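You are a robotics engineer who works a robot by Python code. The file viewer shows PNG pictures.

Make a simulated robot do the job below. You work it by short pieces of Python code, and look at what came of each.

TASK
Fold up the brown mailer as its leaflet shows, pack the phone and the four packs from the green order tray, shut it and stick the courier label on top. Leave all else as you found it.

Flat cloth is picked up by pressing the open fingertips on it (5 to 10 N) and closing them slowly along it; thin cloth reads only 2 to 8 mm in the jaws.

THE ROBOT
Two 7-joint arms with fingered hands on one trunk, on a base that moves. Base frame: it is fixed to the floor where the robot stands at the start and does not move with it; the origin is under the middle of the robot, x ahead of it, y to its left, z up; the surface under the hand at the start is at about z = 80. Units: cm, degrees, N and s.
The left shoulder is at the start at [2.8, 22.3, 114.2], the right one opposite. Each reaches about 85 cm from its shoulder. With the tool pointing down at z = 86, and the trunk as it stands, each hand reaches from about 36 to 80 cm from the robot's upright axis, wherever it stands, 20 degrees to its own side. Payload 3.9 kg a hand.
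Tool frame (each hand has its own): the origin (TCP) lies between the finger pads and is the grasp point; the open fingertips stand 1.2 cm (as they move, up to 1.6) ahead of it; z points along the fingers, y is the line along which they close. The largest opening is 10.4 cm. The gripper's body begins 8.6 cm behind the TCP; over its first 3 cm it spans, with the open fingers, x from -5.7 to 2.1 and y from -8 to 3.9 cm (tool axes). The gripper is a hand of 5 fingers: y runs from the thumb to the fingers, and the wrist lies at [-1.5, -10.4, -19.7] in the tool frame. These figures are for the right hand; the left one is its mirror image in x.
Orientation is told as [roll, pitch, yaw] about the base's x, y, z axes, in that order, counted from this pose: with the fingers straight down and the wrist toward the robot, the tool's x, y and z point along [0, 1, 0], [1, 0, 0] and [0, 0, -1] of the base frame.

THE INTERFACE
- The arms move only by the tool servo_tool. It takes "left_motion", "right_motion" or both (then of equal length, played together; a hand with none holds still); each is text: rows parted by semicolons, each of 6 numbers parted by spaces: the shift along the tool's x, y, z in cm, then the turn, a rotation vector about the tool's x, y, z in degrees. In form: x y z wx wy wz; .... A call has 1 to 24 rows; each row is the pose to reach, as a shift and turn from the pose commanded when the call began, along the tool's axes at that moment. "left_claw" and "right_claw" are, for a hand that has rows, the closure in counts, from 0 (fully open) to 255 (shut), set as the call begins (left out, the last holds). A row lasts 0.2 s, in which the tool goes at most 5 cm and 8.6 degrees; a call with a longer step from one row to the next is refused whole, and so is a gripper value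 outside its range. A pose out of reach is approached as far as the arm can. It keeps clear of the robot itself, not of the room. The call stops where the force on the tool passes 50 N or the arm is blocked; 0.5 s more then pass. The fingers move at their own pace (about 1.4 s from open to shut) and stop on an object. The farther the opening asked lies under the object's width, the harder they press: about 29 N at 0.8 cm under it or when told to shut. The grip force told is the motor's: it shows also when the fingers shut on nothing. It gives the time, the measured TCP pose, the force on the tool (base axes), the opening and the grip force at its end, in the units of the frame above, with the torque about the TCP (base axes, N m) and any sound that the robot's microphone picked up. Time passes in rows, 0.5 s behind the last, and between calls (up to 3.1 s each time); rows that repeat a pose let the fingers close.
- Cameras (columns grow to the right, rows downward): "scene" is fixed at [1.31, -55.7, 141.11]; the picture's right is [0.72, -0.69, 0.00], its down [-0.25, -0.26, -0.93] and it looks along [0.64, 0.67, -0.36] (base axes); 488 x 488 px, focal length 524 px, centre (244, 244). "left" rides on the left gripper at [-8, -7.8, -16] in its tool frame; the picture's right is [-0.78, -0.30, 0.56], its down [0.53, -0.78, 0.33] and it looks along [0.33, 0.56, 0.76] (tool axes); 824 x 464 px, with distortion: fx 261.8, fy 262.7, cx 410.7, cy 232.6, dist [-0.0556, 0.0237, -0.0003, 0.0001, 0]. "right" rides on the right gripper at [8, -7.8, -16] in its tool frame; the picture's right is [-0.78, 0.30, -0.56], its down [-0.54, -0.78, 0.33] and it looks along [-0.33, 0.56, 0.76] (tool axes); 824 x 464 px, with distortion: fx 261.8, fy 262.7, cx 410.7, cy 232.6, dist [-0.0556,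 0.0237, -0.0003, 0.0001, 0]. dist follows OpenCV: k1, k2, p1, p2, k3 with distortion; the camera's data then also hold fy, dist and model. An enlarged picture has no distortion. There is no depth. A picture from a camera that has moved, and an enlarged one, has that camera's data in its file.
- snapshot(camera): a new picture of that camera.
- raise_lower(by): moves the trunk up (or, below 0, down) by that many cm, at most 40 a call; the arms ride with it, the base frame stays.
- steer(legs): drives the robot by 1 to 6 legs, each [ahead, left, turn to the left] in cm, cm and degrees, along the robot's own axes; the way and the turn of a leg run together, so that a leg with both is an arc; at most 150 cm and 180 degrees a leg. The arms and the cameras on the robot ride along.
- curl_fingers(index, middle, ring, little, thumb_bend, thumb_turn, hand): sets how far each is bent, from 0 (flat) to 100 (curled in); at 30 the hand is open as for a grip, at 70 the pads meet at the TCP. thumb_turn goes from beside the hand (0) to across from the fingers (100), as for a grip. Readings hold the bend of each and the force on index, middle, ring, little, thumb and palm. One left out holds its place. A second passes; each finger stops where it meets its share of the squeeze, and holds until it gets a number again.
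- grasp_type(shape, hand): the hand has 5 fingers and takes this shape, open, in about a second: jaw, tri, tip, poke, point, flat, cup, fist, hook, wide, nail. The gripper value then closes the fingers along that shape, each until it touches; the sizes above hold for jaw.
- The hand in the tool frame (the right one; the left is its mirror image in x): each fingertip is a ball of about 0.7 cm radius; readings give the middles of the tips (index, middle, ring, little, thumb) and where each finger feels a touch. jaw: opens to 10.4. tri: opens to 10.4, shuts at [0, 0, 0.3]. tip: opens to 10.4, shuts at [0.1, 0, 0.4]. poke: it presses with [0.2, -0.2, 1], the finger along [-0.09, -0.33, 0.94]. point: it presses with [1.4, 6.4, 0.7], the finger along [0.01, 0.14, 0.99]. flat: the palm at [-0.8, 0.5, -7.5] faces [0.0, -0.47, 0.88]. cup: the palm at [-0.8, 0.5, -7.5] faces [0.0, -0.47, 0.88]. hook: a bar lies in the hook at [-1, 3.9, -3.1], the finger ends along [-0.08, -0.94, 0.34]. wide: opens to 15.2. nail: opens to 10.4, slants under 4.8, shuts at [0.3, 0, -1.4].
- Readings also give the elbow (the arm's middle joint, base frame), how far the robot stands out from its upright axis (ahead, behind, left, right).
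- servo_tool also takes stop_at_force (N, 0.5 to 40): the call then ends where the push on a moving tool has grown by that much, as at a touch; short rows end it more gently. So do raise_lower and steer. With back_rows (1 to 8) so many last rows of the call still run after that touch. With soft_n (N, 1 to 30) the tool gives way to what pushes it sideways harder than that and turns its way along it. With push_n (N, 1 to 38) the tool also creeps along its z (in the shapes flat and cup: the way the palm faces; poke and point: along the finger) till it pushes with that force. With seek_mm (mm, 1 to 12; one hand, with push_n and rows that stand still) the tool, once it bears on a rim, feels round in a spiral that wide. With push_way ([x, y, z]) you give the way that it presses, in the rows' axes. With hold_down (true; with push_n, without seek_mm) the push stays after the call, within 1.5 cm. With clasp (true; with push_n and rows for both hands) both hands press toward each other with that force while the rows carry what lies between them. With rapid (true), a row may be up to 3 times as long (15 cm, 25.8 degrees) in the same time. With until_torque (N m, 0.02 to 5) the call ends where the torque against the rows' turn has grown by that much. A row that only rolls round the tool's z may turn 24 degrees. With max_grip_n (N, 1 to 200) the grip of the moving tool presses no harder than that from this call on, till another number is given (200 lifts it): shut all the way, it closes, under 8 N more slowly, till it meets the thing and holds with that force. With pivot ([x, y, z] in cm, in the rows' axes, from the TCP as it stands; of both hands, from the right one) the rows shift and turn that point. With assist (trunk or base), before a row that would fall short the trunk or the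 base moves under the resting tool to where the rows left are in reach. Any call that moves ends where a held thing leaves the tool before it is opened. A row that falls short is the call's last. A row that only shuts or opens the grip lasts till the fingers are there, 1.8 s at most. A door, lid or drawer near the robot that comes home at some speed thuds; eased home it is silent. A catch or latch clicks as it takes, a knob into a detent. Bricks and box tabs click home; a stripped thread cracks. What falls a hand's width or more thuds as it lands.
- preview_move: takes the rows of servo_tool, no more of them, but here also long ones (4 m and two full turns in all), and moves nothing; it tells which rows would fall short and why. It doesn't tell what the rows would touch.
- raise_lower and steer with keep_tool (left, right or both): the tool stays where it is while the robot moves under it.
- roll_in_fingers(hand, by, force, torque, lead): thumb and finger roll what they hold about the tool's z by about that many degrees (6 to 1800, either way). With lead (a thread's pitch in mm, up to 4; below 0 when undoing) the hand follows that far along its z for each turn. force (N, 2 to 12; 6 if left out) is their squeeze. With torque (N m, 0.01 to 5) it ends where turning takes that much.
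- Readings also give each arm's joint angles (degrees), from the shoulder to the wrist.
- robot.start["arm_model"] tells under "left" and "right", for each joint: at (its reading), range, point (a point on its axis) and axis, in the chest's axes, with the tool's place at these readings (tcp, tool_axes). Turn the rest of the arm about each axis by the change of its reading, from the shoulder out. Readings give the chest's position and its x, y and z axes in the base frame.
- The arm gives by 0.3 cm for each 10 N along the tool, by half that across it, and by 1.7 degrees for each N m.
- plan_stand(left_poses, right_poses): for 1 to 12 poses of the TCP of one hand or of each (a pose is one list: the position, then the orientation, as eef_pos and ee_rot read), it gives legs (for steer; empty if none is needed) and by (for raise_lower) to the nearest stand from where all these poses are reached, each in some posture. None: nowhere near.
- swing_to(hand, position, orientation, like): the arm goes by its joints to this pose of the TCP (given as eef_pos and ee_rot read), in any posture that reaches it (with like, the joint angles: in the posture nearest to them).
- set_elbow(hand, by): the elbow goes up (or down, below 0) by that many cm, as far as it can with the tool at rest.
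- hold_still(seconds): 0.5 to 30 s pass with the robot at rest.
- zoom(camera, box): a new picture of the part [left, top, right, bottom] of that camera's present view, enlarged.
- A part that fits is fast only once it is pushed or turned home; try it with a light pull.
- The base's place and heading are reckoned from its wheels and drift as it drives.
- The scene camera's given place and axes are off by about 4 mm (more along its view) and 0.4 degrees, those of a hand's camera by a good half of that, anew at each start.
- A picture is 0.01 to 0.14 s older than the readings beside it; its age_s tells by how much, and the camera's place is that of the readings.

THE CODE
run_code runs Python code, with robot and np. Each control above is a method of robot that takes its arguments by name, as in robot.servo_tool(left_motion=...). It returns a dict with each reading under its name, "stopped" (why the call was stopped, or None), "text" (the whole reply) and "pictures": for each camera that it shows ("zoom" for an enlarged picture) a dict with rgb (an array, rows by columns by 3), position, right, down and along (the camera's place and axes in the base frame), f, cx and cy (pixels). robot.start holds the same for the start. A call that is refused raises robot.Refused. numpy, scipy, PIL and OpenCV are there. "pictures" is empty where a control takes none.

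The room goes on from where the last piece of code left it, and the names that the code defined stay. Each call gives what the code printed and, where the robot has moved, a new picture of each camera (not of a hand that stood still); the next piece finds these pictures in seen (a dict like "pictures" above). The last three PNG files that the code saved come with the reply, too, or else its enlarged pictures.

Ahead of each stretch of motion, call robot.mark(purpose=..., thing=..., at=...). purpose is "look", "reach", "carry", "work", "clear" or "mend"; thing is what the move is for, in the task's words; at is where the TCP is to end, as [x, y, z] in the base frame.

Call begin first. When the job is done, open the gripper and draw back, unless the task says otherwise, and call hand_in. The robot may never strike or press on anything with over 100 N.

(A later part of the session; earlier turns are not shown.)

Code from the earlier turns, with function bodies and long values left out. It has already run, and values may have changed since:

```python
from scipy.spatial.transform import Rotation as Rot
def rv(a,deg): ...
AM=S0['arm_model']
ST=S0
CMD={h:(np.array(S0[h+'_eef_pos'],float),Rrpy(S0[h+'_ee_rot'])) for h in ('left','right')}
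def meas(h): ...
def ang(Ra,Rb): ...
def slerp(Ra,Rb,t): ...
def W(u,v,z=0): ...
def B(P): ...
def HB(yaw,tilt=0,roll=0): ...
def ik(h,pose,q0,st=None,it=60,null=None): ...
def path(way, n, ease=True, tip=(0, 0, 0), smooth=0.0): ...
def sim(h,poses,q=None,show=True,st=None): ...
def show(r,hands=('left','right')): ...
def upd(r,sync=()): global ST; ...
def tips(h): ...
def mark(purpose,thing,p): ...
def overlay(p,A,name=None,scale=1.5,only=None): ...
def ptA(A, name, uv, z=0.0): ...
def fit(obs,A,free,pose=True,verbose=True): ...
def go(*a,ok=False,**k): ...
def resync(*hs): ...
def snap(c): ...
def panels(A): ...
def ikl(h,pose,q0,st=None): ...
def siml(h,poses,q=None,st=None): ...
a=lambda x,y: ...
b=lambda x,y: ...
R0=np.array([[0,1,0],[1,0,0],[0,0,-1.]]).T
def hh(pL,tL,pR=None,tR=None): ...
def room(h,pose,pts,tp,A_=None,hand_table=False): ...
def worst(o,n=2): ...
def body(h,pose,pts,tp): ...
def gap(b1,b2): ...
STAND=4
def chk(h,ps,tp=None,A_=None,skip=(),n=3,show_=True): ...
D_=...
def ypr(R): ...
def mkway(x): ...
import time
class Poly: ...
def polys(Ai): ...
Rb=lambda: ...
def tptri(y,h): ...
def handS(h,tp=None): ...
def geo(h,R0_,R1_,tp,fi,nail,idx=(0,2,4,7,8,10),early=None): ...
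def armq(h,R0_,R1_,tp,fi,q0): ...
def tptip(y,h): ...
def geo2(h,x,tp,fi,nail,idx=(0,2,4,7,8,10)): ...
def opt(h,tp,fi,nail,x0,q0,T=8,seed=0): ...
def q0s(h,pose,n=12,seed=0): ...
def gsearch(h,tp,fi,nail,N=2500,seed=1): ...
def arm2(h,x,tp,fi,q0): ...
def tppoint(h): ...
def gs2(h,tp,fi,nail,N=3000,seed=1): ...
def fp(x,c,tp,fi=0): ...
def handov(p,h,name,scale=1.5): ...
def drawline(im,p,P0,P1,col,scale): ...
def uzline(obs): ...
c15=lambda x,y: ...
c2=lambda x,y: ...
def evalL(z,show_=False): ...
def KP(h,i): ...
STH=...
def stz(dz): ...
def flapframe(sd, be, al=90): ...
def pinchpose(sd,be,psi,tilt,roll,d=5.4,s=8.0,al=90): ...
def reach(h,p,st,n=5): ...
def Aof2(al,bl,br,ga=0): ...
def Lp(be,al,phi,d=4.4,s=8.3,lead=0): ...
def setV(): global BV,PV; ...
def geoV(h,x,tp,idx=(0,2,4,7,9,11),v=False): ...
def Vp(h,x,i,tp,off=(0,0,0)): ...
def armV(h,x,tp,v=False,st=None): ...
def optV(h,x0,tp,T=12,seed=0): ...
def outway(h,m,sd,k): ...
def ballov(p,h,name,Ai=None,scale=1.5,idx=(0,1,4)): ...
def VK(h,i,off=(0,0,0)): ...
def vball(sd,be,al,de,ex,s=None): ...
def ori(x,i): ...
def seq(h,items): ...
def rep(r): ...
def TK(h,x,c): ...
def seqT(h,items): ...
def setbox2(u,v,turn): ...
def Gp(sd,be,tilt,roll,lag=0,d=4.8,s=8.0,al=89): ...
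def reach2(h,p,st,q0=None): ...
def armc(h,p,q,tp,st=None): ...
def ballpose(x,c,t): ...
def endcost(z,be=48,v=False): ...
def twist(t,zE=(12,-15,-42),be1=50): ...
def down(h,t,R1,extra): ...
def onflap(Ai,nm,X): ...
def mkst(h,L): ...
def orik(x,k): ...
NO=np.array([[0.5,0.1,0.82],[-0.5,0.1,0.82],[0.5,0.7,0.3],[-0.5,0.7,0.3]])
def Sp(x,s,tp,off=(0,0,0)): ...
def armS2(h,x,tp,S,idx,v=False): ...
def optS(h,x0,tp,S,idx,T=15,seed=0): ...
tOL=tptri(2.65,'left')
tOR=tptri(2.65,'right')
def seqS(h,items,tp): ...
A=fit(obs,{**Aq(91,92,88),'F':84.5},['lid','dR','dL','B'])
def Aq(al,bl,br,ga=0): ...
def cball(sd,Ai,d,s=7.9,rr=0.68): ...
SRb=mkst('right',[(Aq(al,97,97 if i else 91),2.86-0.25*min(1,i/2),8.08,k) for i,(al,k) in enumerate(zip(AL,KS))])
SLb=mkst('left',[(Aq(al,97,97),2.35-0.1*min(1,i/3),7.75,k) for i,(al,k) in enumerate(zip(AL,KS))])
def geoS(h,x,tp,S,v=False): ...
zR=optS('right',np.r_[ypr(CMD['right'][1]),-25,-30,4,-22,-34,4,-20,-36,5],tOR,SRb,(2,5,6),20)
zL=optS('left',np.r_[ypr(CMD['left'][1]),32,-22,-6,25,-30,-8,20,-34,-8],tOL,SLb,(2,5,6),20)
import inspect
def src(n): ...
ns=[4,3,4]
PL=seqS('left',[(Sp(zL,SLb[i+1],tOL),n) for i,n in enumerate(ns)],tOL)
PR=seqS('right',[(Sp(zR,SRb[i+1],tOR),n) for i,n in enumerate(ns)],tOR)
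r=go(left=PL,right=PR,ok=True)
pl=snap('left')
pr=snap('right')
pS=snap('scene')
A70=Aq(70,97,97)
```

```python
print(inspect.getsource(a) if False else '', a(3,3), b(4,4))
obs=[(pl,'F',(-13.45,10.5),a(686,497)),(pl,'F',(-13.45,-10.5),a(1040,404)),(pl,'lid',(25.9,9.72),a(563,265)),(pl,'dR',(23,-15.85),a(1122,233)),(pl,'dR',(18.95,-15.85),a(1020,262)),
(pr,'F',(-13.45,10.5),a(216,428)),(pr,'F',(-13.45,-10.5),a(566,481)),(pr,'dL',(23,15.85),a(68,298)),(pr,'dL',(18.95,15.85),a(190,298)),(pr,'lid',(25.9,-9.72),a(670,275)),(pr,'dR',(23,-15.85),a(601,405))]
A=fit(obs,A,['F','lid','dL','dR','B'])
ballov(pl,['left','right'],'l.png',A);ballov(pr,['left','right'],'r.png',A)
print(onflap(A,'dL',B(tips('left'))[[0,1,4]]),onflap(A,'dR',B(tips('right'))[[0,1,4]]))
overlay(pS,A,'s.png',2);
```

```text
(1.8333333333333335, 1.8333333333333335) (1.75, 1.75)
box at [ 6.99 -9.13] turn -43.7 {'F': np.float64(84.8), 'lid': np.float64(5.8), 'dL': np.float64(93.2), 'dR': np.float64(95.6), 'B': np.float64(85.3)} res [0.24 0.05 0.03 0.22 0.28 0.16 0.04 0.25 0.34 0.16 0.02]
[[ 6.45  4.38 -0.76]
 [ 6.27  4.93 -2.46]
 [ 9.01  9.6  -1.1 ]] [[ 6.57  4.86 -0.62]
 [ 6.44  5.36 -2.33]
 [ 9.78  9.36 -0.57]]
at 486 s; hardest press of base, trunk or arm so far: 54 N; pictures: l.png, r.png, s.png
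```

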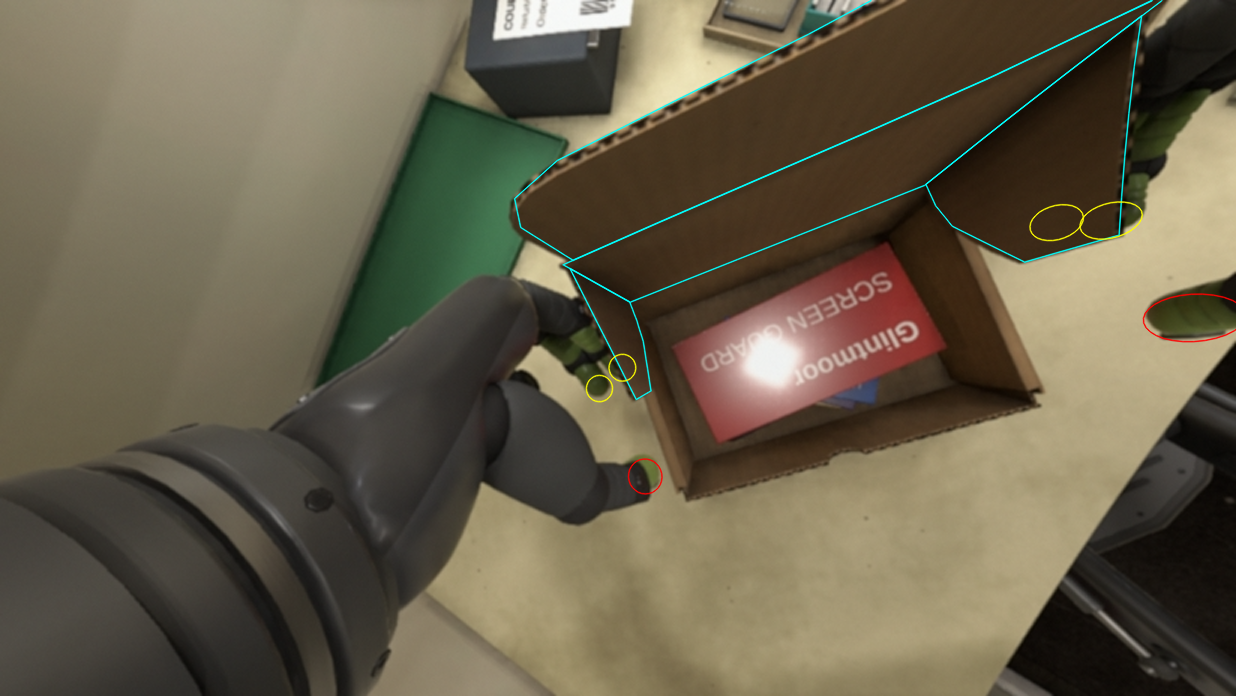

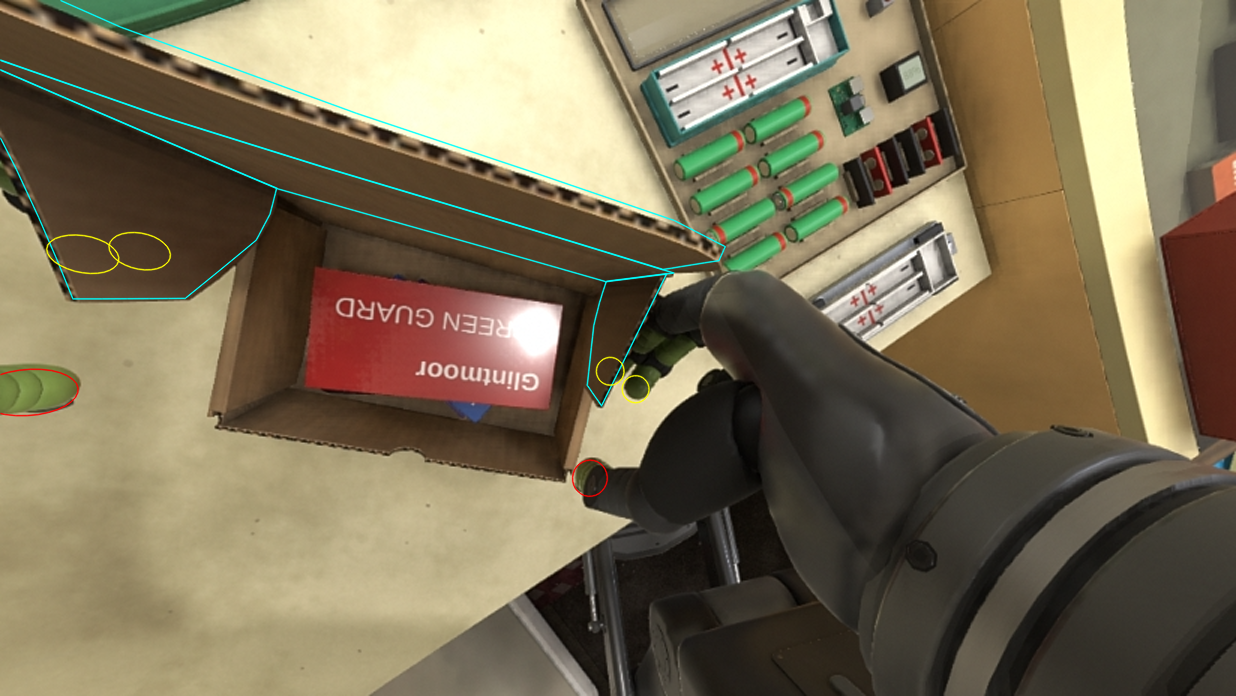

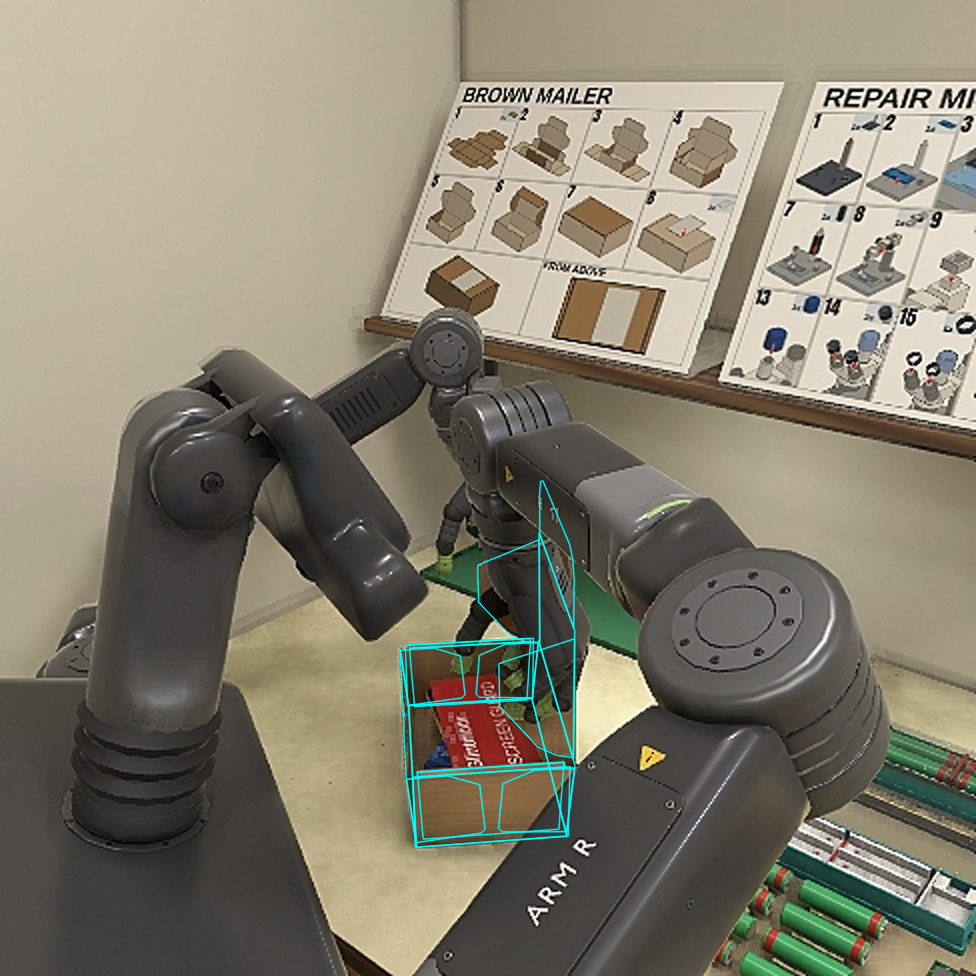

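```python
print(AM['right']['range'],AM['left']['range'])
nm,P,r_=handS('right',tOR)
for k in dict.fromkeys(nm):
    i=[j for j,x in enumerate(nm) if x==k];print(k,len(i),P[i[0]].round(1),P[i[-1]].round(1),r_[i[0]],r_[i[-1]])
print(NO)
print(panels({})['dR'],panels({})['tuck'])
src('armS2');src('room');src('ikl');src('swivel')
print(B(np.array(ST['chest position'])),[B(x).round(0) for x in sim('right',[CMD['right']],show=False)[0][2]],[B(x).round(0) for x in sim('left',[CMD['left']],show=False)[0][2]])
```

```text
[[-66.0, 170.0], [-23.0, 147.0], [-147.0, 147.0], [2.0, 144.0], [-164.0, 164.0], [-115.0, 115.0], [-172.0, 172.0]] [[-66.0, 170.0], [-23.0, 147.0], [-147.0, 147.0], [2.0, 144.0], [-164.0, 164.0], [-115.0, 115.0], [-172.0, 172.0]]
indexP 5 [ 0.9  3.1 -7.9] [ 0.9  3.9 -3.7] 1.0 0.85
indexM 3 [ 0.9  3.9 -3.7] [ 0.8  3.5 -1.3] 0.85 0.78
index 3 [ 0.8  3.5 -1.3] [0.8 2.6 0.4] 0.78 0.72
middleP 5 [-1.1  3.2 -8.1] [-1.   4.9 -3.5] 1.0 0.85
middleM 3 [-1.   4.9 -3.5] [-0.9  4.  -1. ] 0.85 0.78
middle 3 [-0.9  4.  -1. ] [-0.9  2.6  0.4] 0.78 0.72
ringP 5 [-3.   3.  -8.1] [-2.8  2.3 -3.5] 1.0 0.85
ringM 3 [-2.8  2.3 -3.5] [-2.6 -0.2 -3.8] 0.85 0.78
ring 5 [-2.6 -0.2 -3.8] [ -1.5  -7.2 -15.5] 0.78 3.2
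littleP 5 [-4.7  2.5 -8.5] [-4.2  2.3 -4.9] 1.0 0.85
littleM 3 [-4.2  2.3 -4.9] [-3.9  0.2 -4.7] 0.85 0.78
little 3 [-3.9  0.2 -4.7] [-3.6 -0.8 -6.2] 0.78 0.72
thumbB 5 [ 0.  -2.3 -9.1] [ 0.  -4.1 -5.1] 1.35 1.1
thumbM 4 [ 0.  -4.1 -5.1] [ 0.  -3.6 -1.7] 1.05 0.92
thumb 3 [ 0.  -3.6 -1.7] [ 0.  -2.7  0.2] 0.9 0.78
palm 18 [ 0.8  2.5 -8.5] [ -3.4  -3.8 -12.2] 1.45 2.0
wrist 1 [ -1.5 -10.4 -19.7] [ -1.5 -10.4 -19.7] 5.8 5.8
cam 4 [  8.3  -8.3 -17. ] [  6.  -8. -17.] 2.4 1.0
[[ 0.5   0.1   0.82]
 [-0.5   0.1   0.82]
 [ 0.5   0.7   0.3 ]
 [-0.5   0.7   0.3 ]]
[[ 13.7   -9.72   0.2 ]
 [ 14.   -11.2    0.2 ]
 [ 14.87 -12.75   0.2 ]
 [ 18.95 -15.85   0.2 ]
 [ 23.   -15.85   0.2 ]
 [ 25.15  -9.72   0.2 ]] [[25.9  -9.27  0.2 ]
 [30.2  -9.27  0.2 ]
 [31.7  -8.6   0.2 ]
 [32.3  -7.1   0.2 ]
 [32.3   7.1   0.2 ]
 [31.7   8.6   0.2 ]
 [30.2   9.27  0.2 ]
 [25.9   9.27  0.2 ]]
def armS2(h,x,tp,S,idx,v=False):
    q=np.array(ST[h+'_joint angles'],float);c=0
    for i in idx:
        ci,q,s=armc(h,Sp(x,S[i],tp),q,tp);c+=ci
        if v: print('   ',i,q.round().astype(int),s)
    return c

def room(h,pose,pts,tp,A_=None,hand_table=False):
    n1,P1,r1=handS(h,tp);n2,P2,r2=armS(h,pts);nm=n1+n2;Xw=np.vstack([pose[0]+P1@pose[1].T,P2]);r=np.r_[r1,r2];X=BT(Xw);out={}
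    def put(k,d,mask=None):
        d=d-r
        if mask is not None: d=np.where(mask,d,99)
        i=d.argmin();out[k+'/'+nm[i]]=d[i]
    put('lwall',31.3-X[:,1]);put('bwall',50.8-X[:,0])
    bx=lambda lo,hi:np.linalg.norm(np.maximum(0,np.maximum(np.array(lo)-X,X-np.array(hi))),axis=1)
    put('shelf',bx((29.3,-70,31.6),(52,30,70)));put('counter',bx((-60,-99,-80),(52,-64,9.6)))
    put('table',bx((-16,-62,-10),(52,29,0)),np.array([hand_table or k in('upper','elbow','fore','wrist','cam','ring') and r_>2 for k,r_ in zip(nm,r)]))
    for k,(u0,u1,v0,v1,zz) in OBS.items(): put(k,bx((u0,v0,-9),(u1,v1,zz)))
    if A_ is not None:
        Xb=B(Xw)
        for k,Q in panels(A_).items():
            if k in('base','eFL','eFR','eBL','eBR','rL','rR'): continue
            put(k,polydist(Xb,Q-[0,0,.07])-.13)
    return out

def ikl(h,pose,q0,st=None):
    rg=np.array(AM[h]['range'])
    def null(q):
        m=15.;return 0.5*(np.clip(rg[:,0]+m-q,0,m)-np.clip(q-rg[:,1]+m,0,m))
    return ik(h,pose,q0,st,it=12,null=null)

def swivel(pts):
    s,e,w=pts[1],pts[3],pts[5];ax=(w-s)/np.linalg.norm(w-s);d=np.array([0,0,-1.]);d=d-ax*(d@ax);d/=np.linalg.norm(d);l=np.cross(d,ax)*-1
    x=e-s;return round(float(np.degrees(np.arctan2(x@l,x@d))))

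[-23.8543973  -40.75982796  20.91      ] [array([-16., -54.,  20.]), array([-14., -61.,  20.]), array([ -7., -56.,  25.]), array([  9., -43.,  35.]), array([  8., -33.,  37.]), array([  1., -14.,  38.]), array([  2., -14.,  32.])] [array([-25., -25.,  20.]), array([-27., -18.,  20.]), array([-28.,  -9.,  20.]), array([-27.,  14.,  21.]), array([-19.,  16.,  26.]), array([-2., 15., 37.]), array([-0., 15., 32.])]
at 486 s; hardest press of base, trunk or arm so far: 54 N; pictures: none, as the robot has not moved
```

```python
def lidc(Ai,X):
    O=ptA(Ai,'lid',(13.55,0));es=ptA(Ai,'lid',(14.55,0))-O;n=-(ptA(Ai,'lid',(13.55,0),1)-O)
    X=np.atleast_2d(X)-O;return np.stack([X@es,X[:,1],X@n],-1),n   # s, v, outward normal
def flp(Ai,nm,s,d,n):
    sd=1 if nm=='dL' else -1;return ptA(Ai,nm,(13.55+s,sd*(9.72+d)),n)
def Aw(al,bl=96,br=96,ga=0):
    Bw=np.interp(al,[75,86],[89,85.3]);return {**A,'B':Bw,'lid':180-Bw-al,'dL':bl,'dR':br,'tuck':ga}
def Ryz(y,z):
    y=np.array(y,float);y/=np.linalg.norm(y);z=np.array(z,float);z=z-y*(z@y);z/=np.linalg.norm(z);return np.c_[np.cross(y,z),y,z]
def expR(w): return Rot.from_rotvec(np.radians(w)).as_matrix()
Rn=Ryz([4.1,2.4,2.6],[-0.2,0.8,-0.5])   # box axes, lid upright
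def strad(x,Ai,tp):
    al=180-Ai['B']-Ai['lid'];Rl=rv([0,1,0],al-90)@expR(x[:3])@Rn;c=flp(Ai,'dR',x[3],x[4],-0.79);return c-Rl@tp[4],Rl
def toWp(pb): return W(*pb[0]),Rb()@pb[1]
def stradc(x,Ai,PP,tp,v=False):
    p,Rl=strad(x,Ai,tp);nm,P,r=handS('right',tp);nm=np.array(nm);X=p+P@Rl.T;tb=p+tp@Rl.T
    L,n=lidc(Ai,tb[:2]);c=30*(L[0,2]-0.72)**2+3*max(0,-7.8-L[0,1])**2+3*max(0,L[0,0]-11.3)**2+0.3*max(0,10.5-L[0,0])**2+10*max(0,0.72-L[1,2])**2
    nl=(NO[:2]@(Rl.T@-n)).max();c+=30*max(0,nl-0.55)**2;mn={}
    for k,Q in PP.items():
        ex=((nm=='index')|(nm=='middle'))*1.0+((nm=='indexM')|(nm=='middleM'))*0.3 if k in('lid','tuck') else ((nm=='thumb')*1.0+(nm=='thumbM')*0.3 if k=='dR' else 0)
        d=Q.d(X)-r+ex;j=d.argmin();mn[k+'/'+nm[j]]=d[j]
    c+=3*sum(max(0,0.8-d)**2 for d in mn.values())+0.5*(x[4]-3.5)**2+3*max(0,x[3]-9.0)**2
    if v: print('   thumb',x[3:].round(1),'idx/mid',L.round(1).tolist(),'nail %.2f'%nl,worst(mn,4),'ypr',ypr(Rb()@Rl),'wrist',(p+Rl@[-1.5,-10.4,-19.7]).round(0))
    return c
from scipy.optimize import minimize
qR=np.array(ST['right_joint angles'],float)
for yh in (2.65,3.3):
  tp=tptri(yh,'right');print('half sep',yh)
  for al in (89,72,56):
    Ai=Aw(al);PP=polys(Ai);best=None
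    for seed in range(3):
        x0=np.r_[np.random.default_rng(seed).normal(size=3)*15,8,3.5]
        s=minimize(lambda x:stradc(x,Ai,PP,tp)+2e-5*(x[:3]**2).sum(),x0,method='Powell',options=dict(maxfev=500))
        if best is None or s.fun<best.fun: best=s
    print(al,best.x[:3].round(0),'cost %.2f'%best.fun);stradc(best.x,Ai,PP,tp,v=True)
    ps=path([CMD['right'],toWp(strad(best.x,Ai,tp))],12,ease=False);o=siml('right',ps);print('   ',o[-1][0].round(),'e%.1f'%max(x[1] for x in o),worst(room('right',ps[-1],o[-1][2],tp),2),'rot %.0f'%ang(CMD['right'][1],ps[-1][1]))
```

```text
half sep 2.65
89 [-6.  8. -8.] cost 0.00
   thumb [8.7 3.4] idx/mid [[11.1, -7.7, 0.7], [9.7, -8.4, 1.6]] nail 0.26 lid/index 0.9 dR/thumb 0.9 tuck/indexM 1.1 SR/thumb 7.7 ypr [47.6 30.9 49.1] wrist [  0. -30.  23.]
    [ 128.    7. -102.  122. -158.   59.  -24.] e0.0 bin/upper 8.4 btray2/littleP 13.6 rot 77
72 [-6.  8. -8.] cost 0.00
   thumb [9.  3.4] idx/mid [[11.3, -7.6, 0.7], [9.9, -8.4, 1.6]] nail 0.27 lid/index 0.9 dR/thumb 0.9 tuck/indexM 1.1 SR/thumb 6.5 ypr [56.5 44.1 35.2] wrist [ -5. -30.  21.]
    [ 141.   -4. -110.  126. -164.   71.  -17.] e0.0 bin/upper 12.6 holder/wrist 14.1 rot 88
56 [-6.  8. -8.] cost 0.00
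   thumb [9.  3.4] idx/mid [[11.3, -7.7, 0.7], [9.9, -8.4, 1.6]] nail 0.26 lid/index 0.9 dR/thumb 0.9 tuck/indexM 1.1 SR/thumb 4.6 ypr [61.3 54.  21.6] wrist [ -8. -30.  17.]
    [ 159.  -22. -119.  127. -164.   81.   -3.] e0.0 table/wrist 11.9 holder/wrist 12.5 rot 100
half sep 3.3
89 [-5.  1.  5.] cost 0.00
   thumb [7.3 3.4] idx/mid [[10.6, -6.2, 0.7], [9.4, -6.7, 1.8]] nail 0.46 lid/index 0.9 dR/thumb 0.9 tuck/indexM 1.1 SR/thumb 6.3 ypr [65.1 37.2 44.2] wrist [  4. -30.  22.]
    [ 110.   13.  -92.  118. -163.   46.  -51.] e0.0 bin/elbow -1.4 counter/elbow 6.5 rot 87
72 [-6.  1.  5.] cost 0.00
   thumb [7.5 3.4] idx/mid [[10.7, -6.1, 0.7], [9.5, -6.6, 1.8]] nail 0.46 lid/index 0.9 dR/thumb 0.9 tuck/indexM 1.1 SR/thumb 5.1 ypr [68.9 44.  28.2] wrist [ -0. -30.  21.]
    [  87.    7.  -74.  122. -164.   62.  -90.] e1.1 bin/elbow -4.2 counter/elbow -2.4 rot 97
56 [-3.  1.  5.] cost 0.00
   thumb [7.3 3.4] idx/mid [[10.8, -6.3, 0.7], [9.5, -6.7, 1.8]] nail 0.46 lid/index 0.9 dR/thumb 0.9 tuck/indexM 1.1 SR/thumb 3.2 ypr [73.1 52.2 13.8] wrist [ -3. -30.  18.]
    [ 155.  -13. -118.  125. -164.   68.  -21.] e4.5 holder/wrist 10.1 table/wrist 11.7 rot 109
at 486 s; hardest press of base, trunk or arm so far: 54 N; pictures: none, as the robot has not moved
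```

```python
def armpath(h,way,tp,n=4,v=False,q=None,st=None,cur=None):
    rg=np.array(AM[h]['range']);q=np.array(ST[h+'_joint angles'] if q is None else q,float);cur=cur or CMD[h];c=0
    for K in way:
        m=max(1,int(ang(cur[1],K[1])/20)+1)
        for p in path([cur,K],m,ease=False): q,e,pts=ik(h,p,q,st,it=15)
        cur=K;mg=np.minimum(q-rg[:,0],rg[:,1]-q).min();o=room(h,K,pts,tp);s_=st or ST
        w=np.array(s_['chest axes'])@(pts[5]-np.array(s_['chest position']));o['chest']=max(w[0]-21,abs(w[1])-24)
        c+=5*e+0.01*max(0,12-mg)**2+sum(max(0,4-d)**2 for d in o.values())
        if v: print('      q',q.round().astype(int),'e%.1f m%d'%(e,mg),worst(o,2),'el',B(pts[3]).round())
    return c
def optstrad(yh,x0,als=(89,72,56),T=40,seed=0):
    tp=tptri(yh,'right');AA=[Aw(al) for al in als];PPs=[polys(x) for x in AA];rng=np.random.default_rng(seed)
    def geo(x): 
        Rs=[strad(x[i],AA[i],tp)[1] for i in range(len(als))]
        return sum(stradc(x[i],AA[i],PPs[i],tp) for i in range(len(als)))+1e-4*ang(Rb().T@CMD['right'][1],Rs[0])**2+3e-4*sum(ang(Rs[i],Rs[i+1])**2 for i in range(len(als)-1))+0.1*(np.diff(x[:,3])**2).sum()
    arm=lambda x,v=False:armpath('right',[toWp(strad(x[i],AA[i],tp)) for i in range(len(als))],tp,v=v)
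    x=np.array(x0,float);best=geo(x)+arm(x);t0=time.time();sc=np.array([1,1,1,.06,.03])
    while time.time()-t0<T:
        dx=rng.normal(size=x.shape)*(rng.random(x.shape)<.3) if rng.random()<.5 else np.tile(rng.normal(size=5)*(rng.random(5)<.6),(len(als),1))
        y=x+dx*sc*rng.choice([1.5,4,9]);c=geo(y)
        if c<best:
            c+=arm(y)
            if c<best: best,x=c,y
    print('half',yh,'cost %.2f'%best,x.round(1).tolist())
    for i in range(len(als)): stradc(x[i],AA[i],PPs[i],tp,v=True)
    arm(x,True);return x
xs1=optstrad(2.65,[[-6,8,-8,8.7,3.4]]*3,T=50)
```

```text
half 2.65 cost 6.73 [[-11.6, 14.1, -5.2, 9.1, 3.5], [19.1, 20.8, -1.2, 9.1, 3.8], [10.7, 21.2, 2.0, 8.6, 3.5]]
   thumb [9.1 3.5] idx/mid [[10.7, -7.3, 0.7], [9.3, -8.1, 1.4]] nail 0.32 lid/index 0.9 dR/thumb 0.9 tuck/indexM 1.3 SR/thumb 8.1 ypr [40.5 18.2 49.6] wrist [  2. -29.  26.]
   thumb [9.1 3.8] idx/mid [[11.5, -8.4, 0.7], [9.8, -8.4, 1.3]] nail 0.29 dR/index 0.6 lid/index 0.8 tuck/index 1.2 SR/thumbM 6.4 ypr [88.2 71.5 53.6] wrist [ -0. -31.  13.]
   thumb [8.6 3.5] idx/mid [[10.8, -7.8, 0.8], [9.1, -8.0, 1.4]] nail 0.36 dR/thumb 0.9 lid/index 1.0 tuck/indexM 1.7 SR/thumb 4.2 ypr [81.4 60.9 36.6] wrist [ -1. -32.  14.]
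      q [ 127    9  -98  118 -145   52  -34] e0.0 m19 chest 4.8 bin/upper 7.8 el [ 16. -55.  33.]
      q [  18  -23  -42  124 -163   46 -149] e0.0 m0 table/fore 3.2 holder/fore 3.4 el [-14. -47.  -9.]
      q [  19  -23  -45  126 -164   53 -164] e0.0 m0 table/fore 3.8 chest 4.1 el [-14. -47.  -9.]
at 486 s; hardest press of base, trunk or arm so far: 54 N; pictures: none, as the robot has not moved
```

```python
def sample(al,yh,N=6000,seed=0,top=6):
    tp=tptri(yh,'right');Ai=Aw(al);PP=polys(Ai);rng=np.random.default_rng(seed);res=[]
    _,n=lidc(Ai,[[0,0,0]])
    for k in range(N):
        y=np.array([rng.uniform(-10,80),rng.uniform(-50,50),rng.uniform(0,60)]);Rl=Rb().T@HB(*y)
        dv=Rl@(tp[0]-tp[4]);dn=dv@n
        d=(dn-0.72+0.08)/0.995
        if not 2.2<d<5.3 or dv[1]<1.6: continue
        es=ptA(Ai,'lid',(14.55,0))-ptA(Ai,'lid',(13.55,0));s=min(11.0-dv@es,10.5-0.35*d)
        if s<5.5: continue
        w=np.degrees(Rot.from_matrix(rv([0,1,0],90-al)@Rl@Rn.T).as_rotvec());x=np.r_[w,s,d]
        c=stradc(x,Ai,PP,tp)-0.4*(d-3.5)**2
        if c<2.5: res.append((c+armpath('right',[toWp(strad(x,Ai,tp))],tp),x))
    res.sort(key=lambda t:t[0]);print('alpha',al,'half',yh,len(res))
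    for c,x in res[:top]:
        print('  %.2f'%c,end='');stradc(x,Ai,PP,tp,v=True);armpath('right',[toWp(strad(x,Ai,tp))],tp,v=True)
    return res
RS={al:sample(al,2.65,top=4) for al in (89,72,56)}
```

```text
alpha 89 half 2.65 863
  0.81   thumb [8.9 3.2] idx/mid [[11.0, -6.9, 0.6], [9.9, -7.8, 1.6]] nail 0.33 lid/index 0.7 tuck/indexM 0.9 dR/thumb 0.9 SR/thumb 7.8 ypr [48.1 24.7 38.4] wrist [  1. -29.  27.]
      q [ 130    8  -99  117 -143   52  -44] e0.0 m21 chest 4.3 bin/upper 9.1 el [ 15. -54.  34.]
  0.82   thumb [8.8 3.1] idx/mid [[11.0, -6.9, 0.6], [9.7, -7.7, 1.5]] nail 0.38 lid/index 0.7 dR/thumb 0.9 tuck/indexM 1.0 SR/thumb 7.8 ypr [52.3 26.8 43.9] wrist [  3. -29.  25.]
      q [ 125   10  -98  118 -150   49  -41] e0.0 m14 chest 5.8 bin/upper 6.9 el [ 17. -56.  32.]
  0.82   thumb [8.6 3.2] idx/mid [[11.0, -7.2, 0.6], [9.8, -8.0, 1.5]] nail 0.32 lid/index 0.7 tuck/indexM 0.9 dR/thumb 0.9 SR/thumb 7.6 ypr [50.3 29.6 42.3] wrist [  1. -29.  25.]
      q [ 129    8 -101  120 -153   55  -34] e0.0 m11 chest 4.2 bin/upper 8.6 el [ 15. -54.  34.]
  0.82   thumb [8.9 3. ] idx/mid [[11.0, -6.8, 0.6], [9.8, -7.7, 1.6]] nail 0.37 lid/index 0.7 dR/thumb 0.9 tuck/indexM 0.9 SR/thumb 7.9 ypr [50.3 24.3 39.1] wrist [  2. -29.  27.]
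      q [ 128    9  -98  117 -143   49  -47] e0.0 m21 chest 5.2 bin/upper 8.2 el [ 16. -55.  33.]
alpha 72 half 2.65 898
  0.94   thumb [8.9 2.5] idx/mid [[11.0, -6.3, 0.6], [9.7, -7.0, 1.7]] nail 0.53 lid/index 0.7 dR/thumb 0.9 tuck/indexM 1.1 SR/thumb 6.8 ypr [66.3 33.8 28.3] wrist [  1. -29.  25.]
      q [ 127    8  -99  119 -154   47  -54] e0.0 m10 chest 4.2 bin/upper 8.0 el [ 16. -54.  33.]
  0.97   thumb [8.9 2.2] idx/mid [[11.0, -6.2, 0.6], [9.8, -6.8, 1.8]] nail 0.55 lid/index 0.7 dR/thumb 0.9 tuck/indexM 1.0 SR/thumb 6.8 ypr [66.7 32.2 23.5] wrist [  1. -29.  26.]
      q [ 129    7  -98  118 -148   46  -62] e0.0 m15 chest 4.0 bin/upper 8.7 el [ 15. -54.  34.]
  1.13   thumb [8.9 2.3] idx/mid [[11.0, -6.2, 0.6], [9.9, -6.9, 1.8]] nail 0.53 lid/index 0.7 dR/thumb 0.9 tuck/indexM 1.0 SR/thumb 6.8 ypr [66.  33.1 23. ] wrist [  0. -29.  26.]
      q [ 130    7  -99  119 -150   48  -59] e0.0 m13 chest 3.6 bin/upper 9.1 el [ 15. -54.  34.]
  1.20   thumb [9.1 2.2] idx/mid [[11.0, -6.0, 0.6], [9.7, -6.5, 1.6]] nail 0.63 lid/index 0.7 dR/thumb 0.9 tuck/indexM 1.3 SR/thumb 7.0 ypr [70.5 30.1 31.2] wrist [  4. -29.  26.]
      q [ 122   11  -95  116 -144   37  -67] e0.0 m19 bin/elbow 5.6 chest 6.8 el [ 17. -56.  30.]
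alpha 56 half 2.65 752
  1.50   thumb [9.4 3.1] idx/mid [[9.8, -6.3, 0.6], [8.2, -6.9, 1.0]] nail 0.55 lid/index 0.7 dR/thumb 0.9 tuck/indexM 2.3 SR/thumb 5.1 ypr [63.3 28.2 38.4] wrist [  0. -29.  23.]
      q [ 123    7  -99  120 -154   46  -46] e0.0 m10 chest 4.0 bin/elbow 6.3 el [ 17. -54.  31.]
  1.65   thumb [9.4 3.1] idx/mid [[9.4, -6.3, 0.6], [7.8, -6.9, 0.8]] nail 0.53 lid/index 0.7 dR/thumb 0.9 tuck/indexM 2.7 SR/thumb 5.1 ypr [61.2 24.6 43.7] wrist [  1. -29.  23.]
      q [ 120    8  -97  119 -152   43  -46] e0.0 m12 bin/elbow 4.5 chest 5.1 el [ 17. -54.  29.]
  1.69   thumb [9.5 2.9] idx/mid [[9.9, -6.1, 0.6], [8.3, -6.7, 1.0]] nail 0.59 lid/index 0.7 dR/thumb 0.9 tuck/indexM 2.3 SR/thumb 5.3 ypr [64.2 26.1 37.3] wrist [  1. -29.  24.]
      q [ 122    7  -97  119 -148   43  -53] e0.0 m15 chest 4.7 bin/elbow 5.9 el [ 17. -54.  30.]
  1.70   thumb [9.4 3. ] idx/mid [[9.5, -6.2, 0.6], [7.9, -6.9, 0.9]] nail 0.56 lid/index 0.7 dR/thumb 0.9 tuck/indexM 2.6 SR/thumb 5.2 ypr [60.  23.5 39.6] wrist [  1. -29.  24.]
      q [ 123    7  -97  119 -147   45  -50] e0.0 m17 chest 4.4 bin/elbow 6.3 el [ 17. -54.  31.]
at 486 s; hardest press of base, trunk or arm so far: 54 N; pictures: none, as the robot has not moved
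```

```python
print(ST['chest position'],ST['chest axes'],STH['chest position'],STH['chest axes']);print([k for k in ST.keys()]);print(ST.get('base'),STAND)
def stand(du,dv,dz=0):
    s=stz(dz) if False else ST
    return {**s,'chest position':(np.array(s['chest position'])+D_(du,dv,dz)).tolist()}
def tuckp(Ai,r,v,n=0): return ptA(Ai,'tuck',(25.9+r,v),n)
tSh=tptri(0.8,'right')
def Ktuck(x,v0):
    R=HB(*x);return [(W(*tuckp(Aw(al,70,40,ga),r,v0,n))-R@[0,0,0.3],R) for al,ga,r,n in ((89,0,5.8,0),(84,35,5.8,0),(84,75,5.8,-.5),(88,110,5.0,-.9))]
Sx=[RS[89][0][1],RS[72][0][1],RS[56][0][1]];tp=tptri(2.65,'right')
KS=[toWp(strad(x,Aw(al),tp)) for x,al in zip(Sx,(89,72,56))]
KLh=[CMD['left']]+[Sp(zL,SLb[i],tOL) for i in (4,5)]
for du,dv,dz in ((0,0,0),(-6,0,0),(-10,0,0),(-10,0,8),(-10,-4,8),(-14,0,5),(-6,0,10)):
    st=stand(du,dv,dz);print('stand',du,dv,dz)
    qL=np.array(ST['left_joint angles'],float);qR=np.array(ST['right_joint angles'],float)
    for f in (.33,.66,1):
        qL=ikl('left',CMD['left'],qL,stand(du*f,dv*f,dz*f))[0];qR=ikl('right',CMD['right'],qR,stand(du*f,dv*f,dz*f))[0]
    print('  L %.1f'%armpath('left',KLh,tOL,q=qL,st=st),qL.round(),' S %.1f'%armpath('right',KS,tp,q=qR,st=st),qR.round())
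    print('  ',[(x,round(armpath('right',Ktuck(x,-4),tSh,q=qR,st=st),1)) for x in ((0,22,35),(15,20,30),(25,20,20),(25,15,40),(20,18,55))])
```

```text
[14.66, -12.73, 100.91] [[0.9047, -0.3515, -0.2407], [0.3615, 0.9324, -0.003], [0.2255, -0.0843, 0.9706]] [9.99, -10.76, 113.75] [[0.93, -0.3607, -0.0712], [0.3614, 0.9324, -0.0019], [0.0671, -0.024, 0.9975]]
['stopped', 'text', 't', 'left_eef_pos', 'left_ee_rot', 'left_contact_force', 'left_wrist_torque', 'left_opening', 'left_grip_force', 'left_shape', 'left_bend', 'left_finger forces', 'left_fingertips', 'left_joint angles', 'left_elbow', 'right_eef_pos', 'right_ee_rot', 'right_contact_force', 'right_wrist_torque', 'right_opening', 'right_grip_force', 'right_shape', 'right_bend', 'right_finger forces', 'right_fingertips', 'right_joint angles', 'right_elbow', 'trunk travel left (down, up)', 'robot x, y, heading', 'stands out', 'chest position', 'chest axes', 'pictures', 'arm_model', "left joints allow a turn about the tool's z of", "right joints allow a turn about the tool's z of", 'the left forearm leant on something, up to 55 N', 'hardest press of base, trunk or arm so far', 'stops so far', 'stopped in row 6 (left hand)', 'left_still pressing with', 'left_touch', 'right_touch', 'stopped in row 6 (right hand)', 'left_mean force', 'right_mean force', 'stopped in row 1 (left hand)', 'stopped in row 5 (right hand)', 'right hand out of reach, approached as far as the arm can', 'stopped in row 1 (right hand)', 'stopped in row 12 (right hand)', 'heard', 'stopped in row 5 (left hand)', 'right_still pressing with', 'stopped in row 7 (left hand)', 'stopped in row 2 (left hand)', 'stopped in row 12 (left hand)', 'stopped in row 8 (left hand)', 'stopped in row 3 (left hand)']
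None 4
stand 0 0 0
  L 5.5 [ 113.   77.  -69.   96.  100. -107.   18.]  S 0.2 [134. -15. -87.  75. -66.  90. -51.]
   [((0, 22, 35), np.float64(258.6)), ((15, 20, 30), np.float64(270.4)), ((25, 20, 20), np.float64(276.0)), ((25, 15, 40), np.float64(170.7)), ((20, 18, 55), np.float64(219.0))]
stand -6 0 0
  L 0.5 [ 114.   70.  -72.   80.   95. -106.    9.]  S 0.0 [131. -22. -89.  56. -68.  93. -63.]
   [((0, 22, 35), np.float64(207.5)), ((15, 20, 30), np.float64(100.4)), ((25, 20, 20), np.float64(69.2)), ((25, 15, 40), np.float64(15.1)), ((20, 18, 55), np.float64(28.8))]
stand -10 0 0
  L 0.5 [ 115.   64.  -74.   67.   92. -106.    3.]  S 0.1 [127. -23. -87.  47. -74.  94. -67.]
   [((0, 22, 35), np.float64(173.4)), ((15, 20, 30), np.float64(50.2)), ((25, 20, 20), np.float64(29.0)), ((25, 15, 40), np.float64(1.1)), ((20, 18, 55), np.float64(0.9))]
stand -10 0 8
  L 0.1 [101.  68. -68.  74.  91. -97.   3.]  S 2.1 [116. -23. -86.  52. -86.  92. -64.]
   [((0, 22, 35), np.float64(151.9)), ((15, 20, 30), np.float64(55.0)), ((25, 20, 20), np.float64(34.5)), ((25, 15, 40), np.float64(0.8)), ((20, 18, 55), np.float64(0.9))]
stand -10 -4 8
  L 0.1 [101.  71. -68.  72.  91. -98.  -2.]  S 2.5 [118. -23. -87.  54. -83.  88. -57.]
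   [((0, 22, 35), np.float64(265.9)), ((15, 20, 30), np.float64(185.2)), ((25, 20, 20), np.float64(134.7)), ((25, 15, 40), np.float64(5.0)), ((20, 18, 55), np.float64(4.4))]
stand -14 0 5
  L 0.1 [ 108.   59.  -70.   58.   88. -101.   -4.]  S 0.2 [120. -23. -86.  44. -83.  90. -67.]
   [((0, 22, 35), np.float64(199.6)), ((15, 20, 30), np.float64(108.5)), ((25, 20, 20), np.float64(85.5)), ((25, 15, 40), np.float64(3.0)), ((20, 18, 55), np.float64(3.9))]
stand -6 0 10
  L 0.2 [ 96.  75. -67.  87.  93. -94.   9.]  S 42.2 [121. -20. -95.  65. -75.  84. -58.]
   [((0, 22, 35), np.float64(165.4)), ((15, 20, 30), np.float64(50.0)), ((25, 20, 20), np.float64(24.5)), ((25, 15, 40), np.float64(1.5)), ((20, 18, 55), np.float64(4.7))]
at 486 s; hardest press of base, trunk or arm so far: 54 N; pictures: none, as the robot has not moved
```

```python
def stand(du,dv,dz=0):
    f=min(dz/12.84,1);c0=np.array(ST['chest position']);c=c0+(np.array(STH['chest position'])-c0)*f+[0,0,max(0,dz-12.84)]
    ax=slerp(np.array(Rot.from_matrix(np.array(ST['chest axes']).T).as_matrix()),Rot.from_matrix(np.array(STH['chest axes']).T).as_matrix(),f).T
    return {**ST,'chest position':(c+D_(du,dv,0)).tolist(),'chest axes':ax.tolist()}
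tSL=tptri(0.8,'left')
for du,dv,dz in ((0,0,13),(-4,0,13),(-8,0,13),(-8,4,13),(-10,0,0),(-10,4,0),(-12,6,0)):
    st=stand(du,dv,dz);print('stand',du,dv,dz)
    qL=np.array(ST['left_joint angles'],float);qR=np.array(ST['right_joint angles'],float);e=0
    for f in (.33,.66,1):
        qL=ikl('left',CMD['left'],qL,stand(du*f,dv*f,dz*f))[0];qR,e,_=ikl('right',CMD['right'],qR,stand(du*f,dv*f,dz*f))
    print('  L %.1f'%armpath('left',KLh,tOL,q=qL,st=st),qL.round(),' S %.1f'%armpath('right',KS,tp,q=qR,st=st),qR.round(),'e%.1f'%e)
    print('  R',[(x,round(float(armpath('right',Ktuck(x,-4),tSh,q=qR,st=st)),1)) for x in ((5,20,55),(15,20,40),(15,20,55),(25,20,20),(25,15,40),(20,18,55))])
    print('  L',[(x,round(float(armpath('left',Ktuck(x,2),tSL,q=qL,st=st)),1)) for x in ((0,20,0),(15,20,0),(-15,20,0),(0,20,-20),(0,20,20),(0,35,0),(15,35,0))])
```

```text
stand 0 0 13
  L 21.1 [ 85.  76. -73.  93.  93. -86.  14.]  S 55.4 [ 111.  -15. -100.   75.  -76.   78.  -54.] e0.0
  R [((5, 20, 55), 53.6), ((15, 20, 40), 20.1), ((15, 20, 55), 17.7), ((25, 20, 20), 8.7), ((25, 15, 40), 0.4), ((20, 18, 55), 3.1)]
  L [((0, 20, 0), 294.8), ((15, 20, 0), 243.4), ((-15, 20, 0), 288.9), ((0, 20, -20), 320.4), ((0, 20, 20), 237.1), ((0, 35, 0), 395.6), ((15, 35, 0), 357.3)]
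stand -4 0 13
  L 0.9 [ 86.  70. -73.  82.  92. -88.   8.]  S 42.1 [ 108.  -20. -100.   62.  -76.   81.  -62.] e0.0
  R [((5, 20, 55), 7.6), ((15, 20, 40), 5.0), ((15, 20, 55), 4.1), ((25, 20, 20), 5.2), ((25, 15, 40), 0.7), ((20, 18, 55), 1.2)]
  L [((0, 20, 0), 225.9), ((15, 20, 0), 186.2), ((-15, 20, 0), 212.0), ((0, 20, -20), 242.3), ((0, 20, 20), 182.4), ((0, 35, 0), 327.5), ((15, 35, 0), 280.5)]
stand -8 0 13
  L 0.1 [ 87.  63. -73.  69.  91. -89.   2.]  S 3.9 [102. -23. -94.  49. -84.  85. -69.] e1.3
  R [((5, 20, 55), 6.3), ((15, 20, 40), 5.1), ((15, 20, 55), 3.3), ((25, 20, 20), 5.3), ((25, 15, 40), 0.7), ((20, 18, 55), 0.9)]
  L [((0, 20, 0), 155.7), ((15, 20, 0), 129.9), ((-15, 20, 0), 135.0), ((0, 20, -20), 161.5), ((0, 20, 20), 128.8), ((0, 35, 0), 253.1), ((15, 35, 0), 218.1)]
stand -8 4 13
  L 0.1 [ 88.  59. -73.  70.  90. -88.   6.]  S 3.2 [ 106.  -19. -101.   52.  -76.   82.  -72.] e0.0
  R [((5, 20, 55), 4.9), ((15, 20, 40), 3.0), ((15, 20, 55), 1.0), ((25, 20, 20), 3.6), ((25, 15, 40), 0.0), ((20, 18, 55), 0.8)]
  L [((0, 20, 0), 269.6), ((15, 20, 0), 210.1), ((-15, 20, 0), 254.8), ((0, 20, -20), 303.0), ((0, 20, 20), 204.2), ((0, 35, 0), 427.7), ((15, 35, 0), 341.5)]
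stand -10 0 0
  L 0.5 [ 115.   64.  -74.   67.   92. -106.    3.]  S 0.1 [127. -23. -87.  47. -74.  94. -67.] e2.4
  R [((5, 20, 55), 46.3), ((15, 20, 40), 16.7), ((15, 20, 55), 8.3), ((25, 20, 20), 29.1), ((25, 15, 40), 1.1), ((20, 18, 55), 0.9)]
  L [((0, 20, 0), 54.9), ((15, 20, 0), 42.5), ((-15, 20, 0), 44.6), ((0, 20, -20), 65.3), ((0, 20, 20), 43.6), ((0, 35, 0), 149.0), ((15, 35, 0), 125.3)]
stand -10 4 0
  L 0.3 [ 115.   60.  -74.   69.   93. -105.    7.]  S 0.1 [129. -22. -91.  47. -70.  95. -73.] e0.0
  R [((5, 20, 55), 10.0), ((15, 20, 40), 2.4), ((15, 20, 55), 0.5), ((25, 20, 20), 2.2), ((25, 15, 40), 0.0), ((20, 18, 55), 0.0)]
  L [((0, 20, 0), 126.4), ((15, 20, 0), 93.1), ((-15, 20, 0), 116.2), ((0, 20, -20), 160.4), ((0, 20, 20), 91.9), ((0, 35, 0), 294.1), ((15, 35, 0), 228.7)]
stand -12 6 0
  L 0.2 [ 115.   55.  -74.   62.   91. -104.    5.]  S 0.1 [128. -23. -92.  40. -71.  96. -79.] e0.0
  R [((5, 20, 55), 2.0), ((15, 20, 40), 0.6), ((15, 20, 55), 0.1), ((25, 20, 20), 1.4), ((25, 15, 40), 0.0), ((20, 18, 55), 0.0)]
  L [((0, 20, 0), 135.2), ((15, 20, 0), 100.0), ((-15, 20, 0), 121.7), ((0, 20, -20), 170.6), ((0, 20, 20), 98.5), ((0, 35, 0), 322.7), ((15, 35, 0), 245.3)]
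at 486 s; hardest press of base, trunk or arm so far: 54 N; pictures: none, as the robot has not moved
```

```python
hd=np.radians(ST['robot x, y, heading'][2]);print(ST['robot x, y, heading'])
def backst(d): return {**ST,'chest position':(np.array(ST['chest position'])-d*np.array([np.cos(hd),np.sin(hd),0])).tolist()}
st1=backst(11);qL1=np.array(ST['left_joint angles'],float);qR1=np.array(ST['right_joint angles'],float)
for d in (4,8,11):
    qL1,eL,ptL=ikl('left',CMD['left'],qL1,backst(d));qR1,eR,ptR=ikl('right',CMD['right'],qR1,backst(d));print(d,qL1.round(),round(eL,1),worst(room('left',CMD['left'],ptL,tOL),2),qR1.round(),round(eR,1))
def HP(psi,phi,roll): return Rb()@rv([0,1,0],-phi)@rv([0,0,1],psi)@rv([1,0,0],roll)@R0
print((Rb().T@HP(10,20,40)).round(2))
TS=((89,0,5.7,0),(85,32,5.7,0),(84,72,5.8,-.55),(88,112,5.2,-1.1))
def KT(x,v0): return [(W(*tuckp(Aw(al,75,40,ga),r,v0,n))-HP(*x[i])@[0,0,0.3],HP(*x[i])) for i,(al,ga,r,n) in enumerate(TS)]
KL1=fp((8,-26,-10),flp(Aw(89,75,40),'dL',6.8,4.0,-0.7),tOL)
bL=body('left',KL1,ik('left',KL1,qL1,st1)[2],tOL)
def costT(x,v0,v=False):
    K=KT(x,v0);c=armpath('right',K,tSh,q=qR1,st=st1,v=v)
    c+=0.004*(x[:2,0]**2).sum()+0.001*(x[2:,0]**2).sum()+0.02*(x[0,1]-12)**2+0.01*(x[1,1]-32)**2+0.005*(x[2,1]-35)**2+0.002*(x[3,1]-35)**2+0.0004*(x[:,2]**2).sum()+0.002*(np.diff(x[:,[0,2]],axis=0)**2).sum()
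    q=qR1
    for k in K:
        q,e,pts=ik('right',k,q,st1,it=20);g_=gap(bL,body('right',k,pts,tSh));c+=max(0,3-g_[2])**2
        if v: print('      gap',g_)
    return c
def rs(f,x,sc,T,seed=0):
    rng=np.random.default_rng(seed);x=np.array(x,float);best=f(x);t0=time.time()
    while time.time()-t0<T:
        dx=rng.normal(size=x.shape)*(rng.random(x.shape)<.3) if rng.random()<.5 or x.ndim==1 else np.tile(rng.normal(size=x.shape[1])*(rng.random(x.shape[1])<.6),(len(x),1))
        y=x+dx*sc*rng.choice([1.5,4,9]);c=f(y)
        if c<best: best,x=c,y
    return x,best
xT,c=rs(lambda x:costT(x,-5),[[20,12,40],[25,25,40],[25,30,40],[25,30,40]],1,45);print(xT.round(),c);costT(xT,-5,True)
```

```text
[10.91, -11.38, -21.2]
4 [ 109.   70.  -65.   87.   96. -108.   16.] 0.0 lwall/elbow 4.6 shelf/wrist 7.2 [131. -15. -88.  68. -68.  92. -58.] 0.0
8 [ 112.   64.  -70.   78.   94. -106.   12.] 0.0 lwall/elbow 5.6 shelf/wrist 7.2 [130. -17. -90.  58. -69.  94. -66.] 0.0
11 [ 115.   59.  -74.   69.   93. -104.    9.] 0.0 lwall/elbow 6.6 shelf/wrist 7.2 [129. -20. -91.  49. -70.  95. -73.] 0.0
[[-0.34  0.93  0.16]
 [ 0.75  0.17  0.63]
 [ 0.56  0.34 -0.76]]
[[ 6. 11. 32.]
 [ 8. 31. 42.]
 [18. 30. 41.]
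 [13. 29. 38.]] 4.281946345357579
      q [ 143  -12  -99   71 -102   64  -67] e0.0 m10 chest 8.9 bin/upper 19.2 el [ -3. -48.  40.]
      q [ 149  -13 -106   92 -128   63  -40] e0.0 m10 chest 4.0 bin/upper 19.9 el [ -5. -49.  42.]
      q [ 148  -12 -107   95 -128   58  -44] e0.0 m11 chest 3.9 bin/upper 19.7 el [ -5. -49.  42.]
      q [ 146  -15 -109   94 -128   63  -40] e0.0 m7 chest 4.7 bin/upper 19.9 el [ -5. -47.  40.]
      gap ('cam', 'indexM', 12.8)
      gap ('cam', 'indexM', 12.4)
      gap ('cam', 'indexP', 13.4)
      gap ('upper', 'cam', 12.6)
at 486 s; hardest press of base, trunk or arm so far: 54 N; pictures: none, as the robot has not moved
```

```python
mark('reach','tuck flap of the mailer',KT(xT,-5)[0][0])
r=robot.steer(legs=[[-12,0,0]],keep_tool='both');upd(r);print(r['text'][:300]);show(r);print(ST['robot x, y, heading'])
for h in('left','right'): print((meas(h)[0]-CMD[h][0]).round(2),round(ang(meas(h)[1],CMD[h][1]),1))
resync('left','right')
pl=snap('left');pr=snap('right');pS=snap('scene')
ballov(pl,['left','right'],'l.png',A);overlay(pr,A,'r.png');overlay(pS,A,'s.png',2);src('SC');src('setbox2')
```

```text
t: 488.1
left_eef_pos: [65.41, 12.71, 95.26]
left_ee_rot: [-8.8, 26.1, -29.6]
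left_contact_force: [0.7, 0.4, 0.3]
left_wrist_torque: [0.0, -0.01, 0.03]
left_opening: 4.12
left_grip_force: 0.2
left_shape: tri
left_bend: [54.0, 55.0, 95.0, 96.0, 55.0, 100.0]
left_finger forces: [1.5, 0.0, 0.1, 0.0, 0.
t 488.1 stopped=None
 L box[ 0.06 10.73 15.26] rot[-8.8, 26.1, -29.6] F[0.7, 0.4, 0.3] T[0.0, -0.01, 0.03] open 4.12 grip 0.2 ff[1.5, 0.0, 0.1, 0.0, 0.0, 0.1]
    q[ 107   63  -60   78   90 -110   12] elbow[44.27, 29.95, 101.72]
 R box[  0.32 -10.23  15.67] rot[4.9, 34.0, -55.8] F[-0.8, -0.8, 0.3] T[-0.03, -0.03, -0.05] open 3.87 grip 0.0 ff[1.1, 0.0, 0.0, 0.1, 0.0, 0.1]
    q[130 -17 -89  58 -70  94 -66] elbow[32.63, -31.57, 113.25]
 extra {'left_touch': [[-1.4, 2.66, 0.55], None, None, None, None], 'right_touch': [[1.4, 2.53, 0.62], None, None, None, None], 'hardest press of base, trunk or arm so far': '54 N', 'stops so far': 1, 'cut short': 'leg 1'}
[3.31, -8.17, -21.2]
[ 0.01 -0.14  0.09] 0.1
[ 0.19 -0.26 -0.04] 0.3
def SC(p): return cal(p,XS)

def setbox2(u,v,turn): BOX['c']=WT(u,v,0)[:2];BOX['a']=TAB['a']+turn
at 488 s; hardest press of base, trunk or arm so far: 54 N; pictures: scene, l.png, r.png, s.png
```

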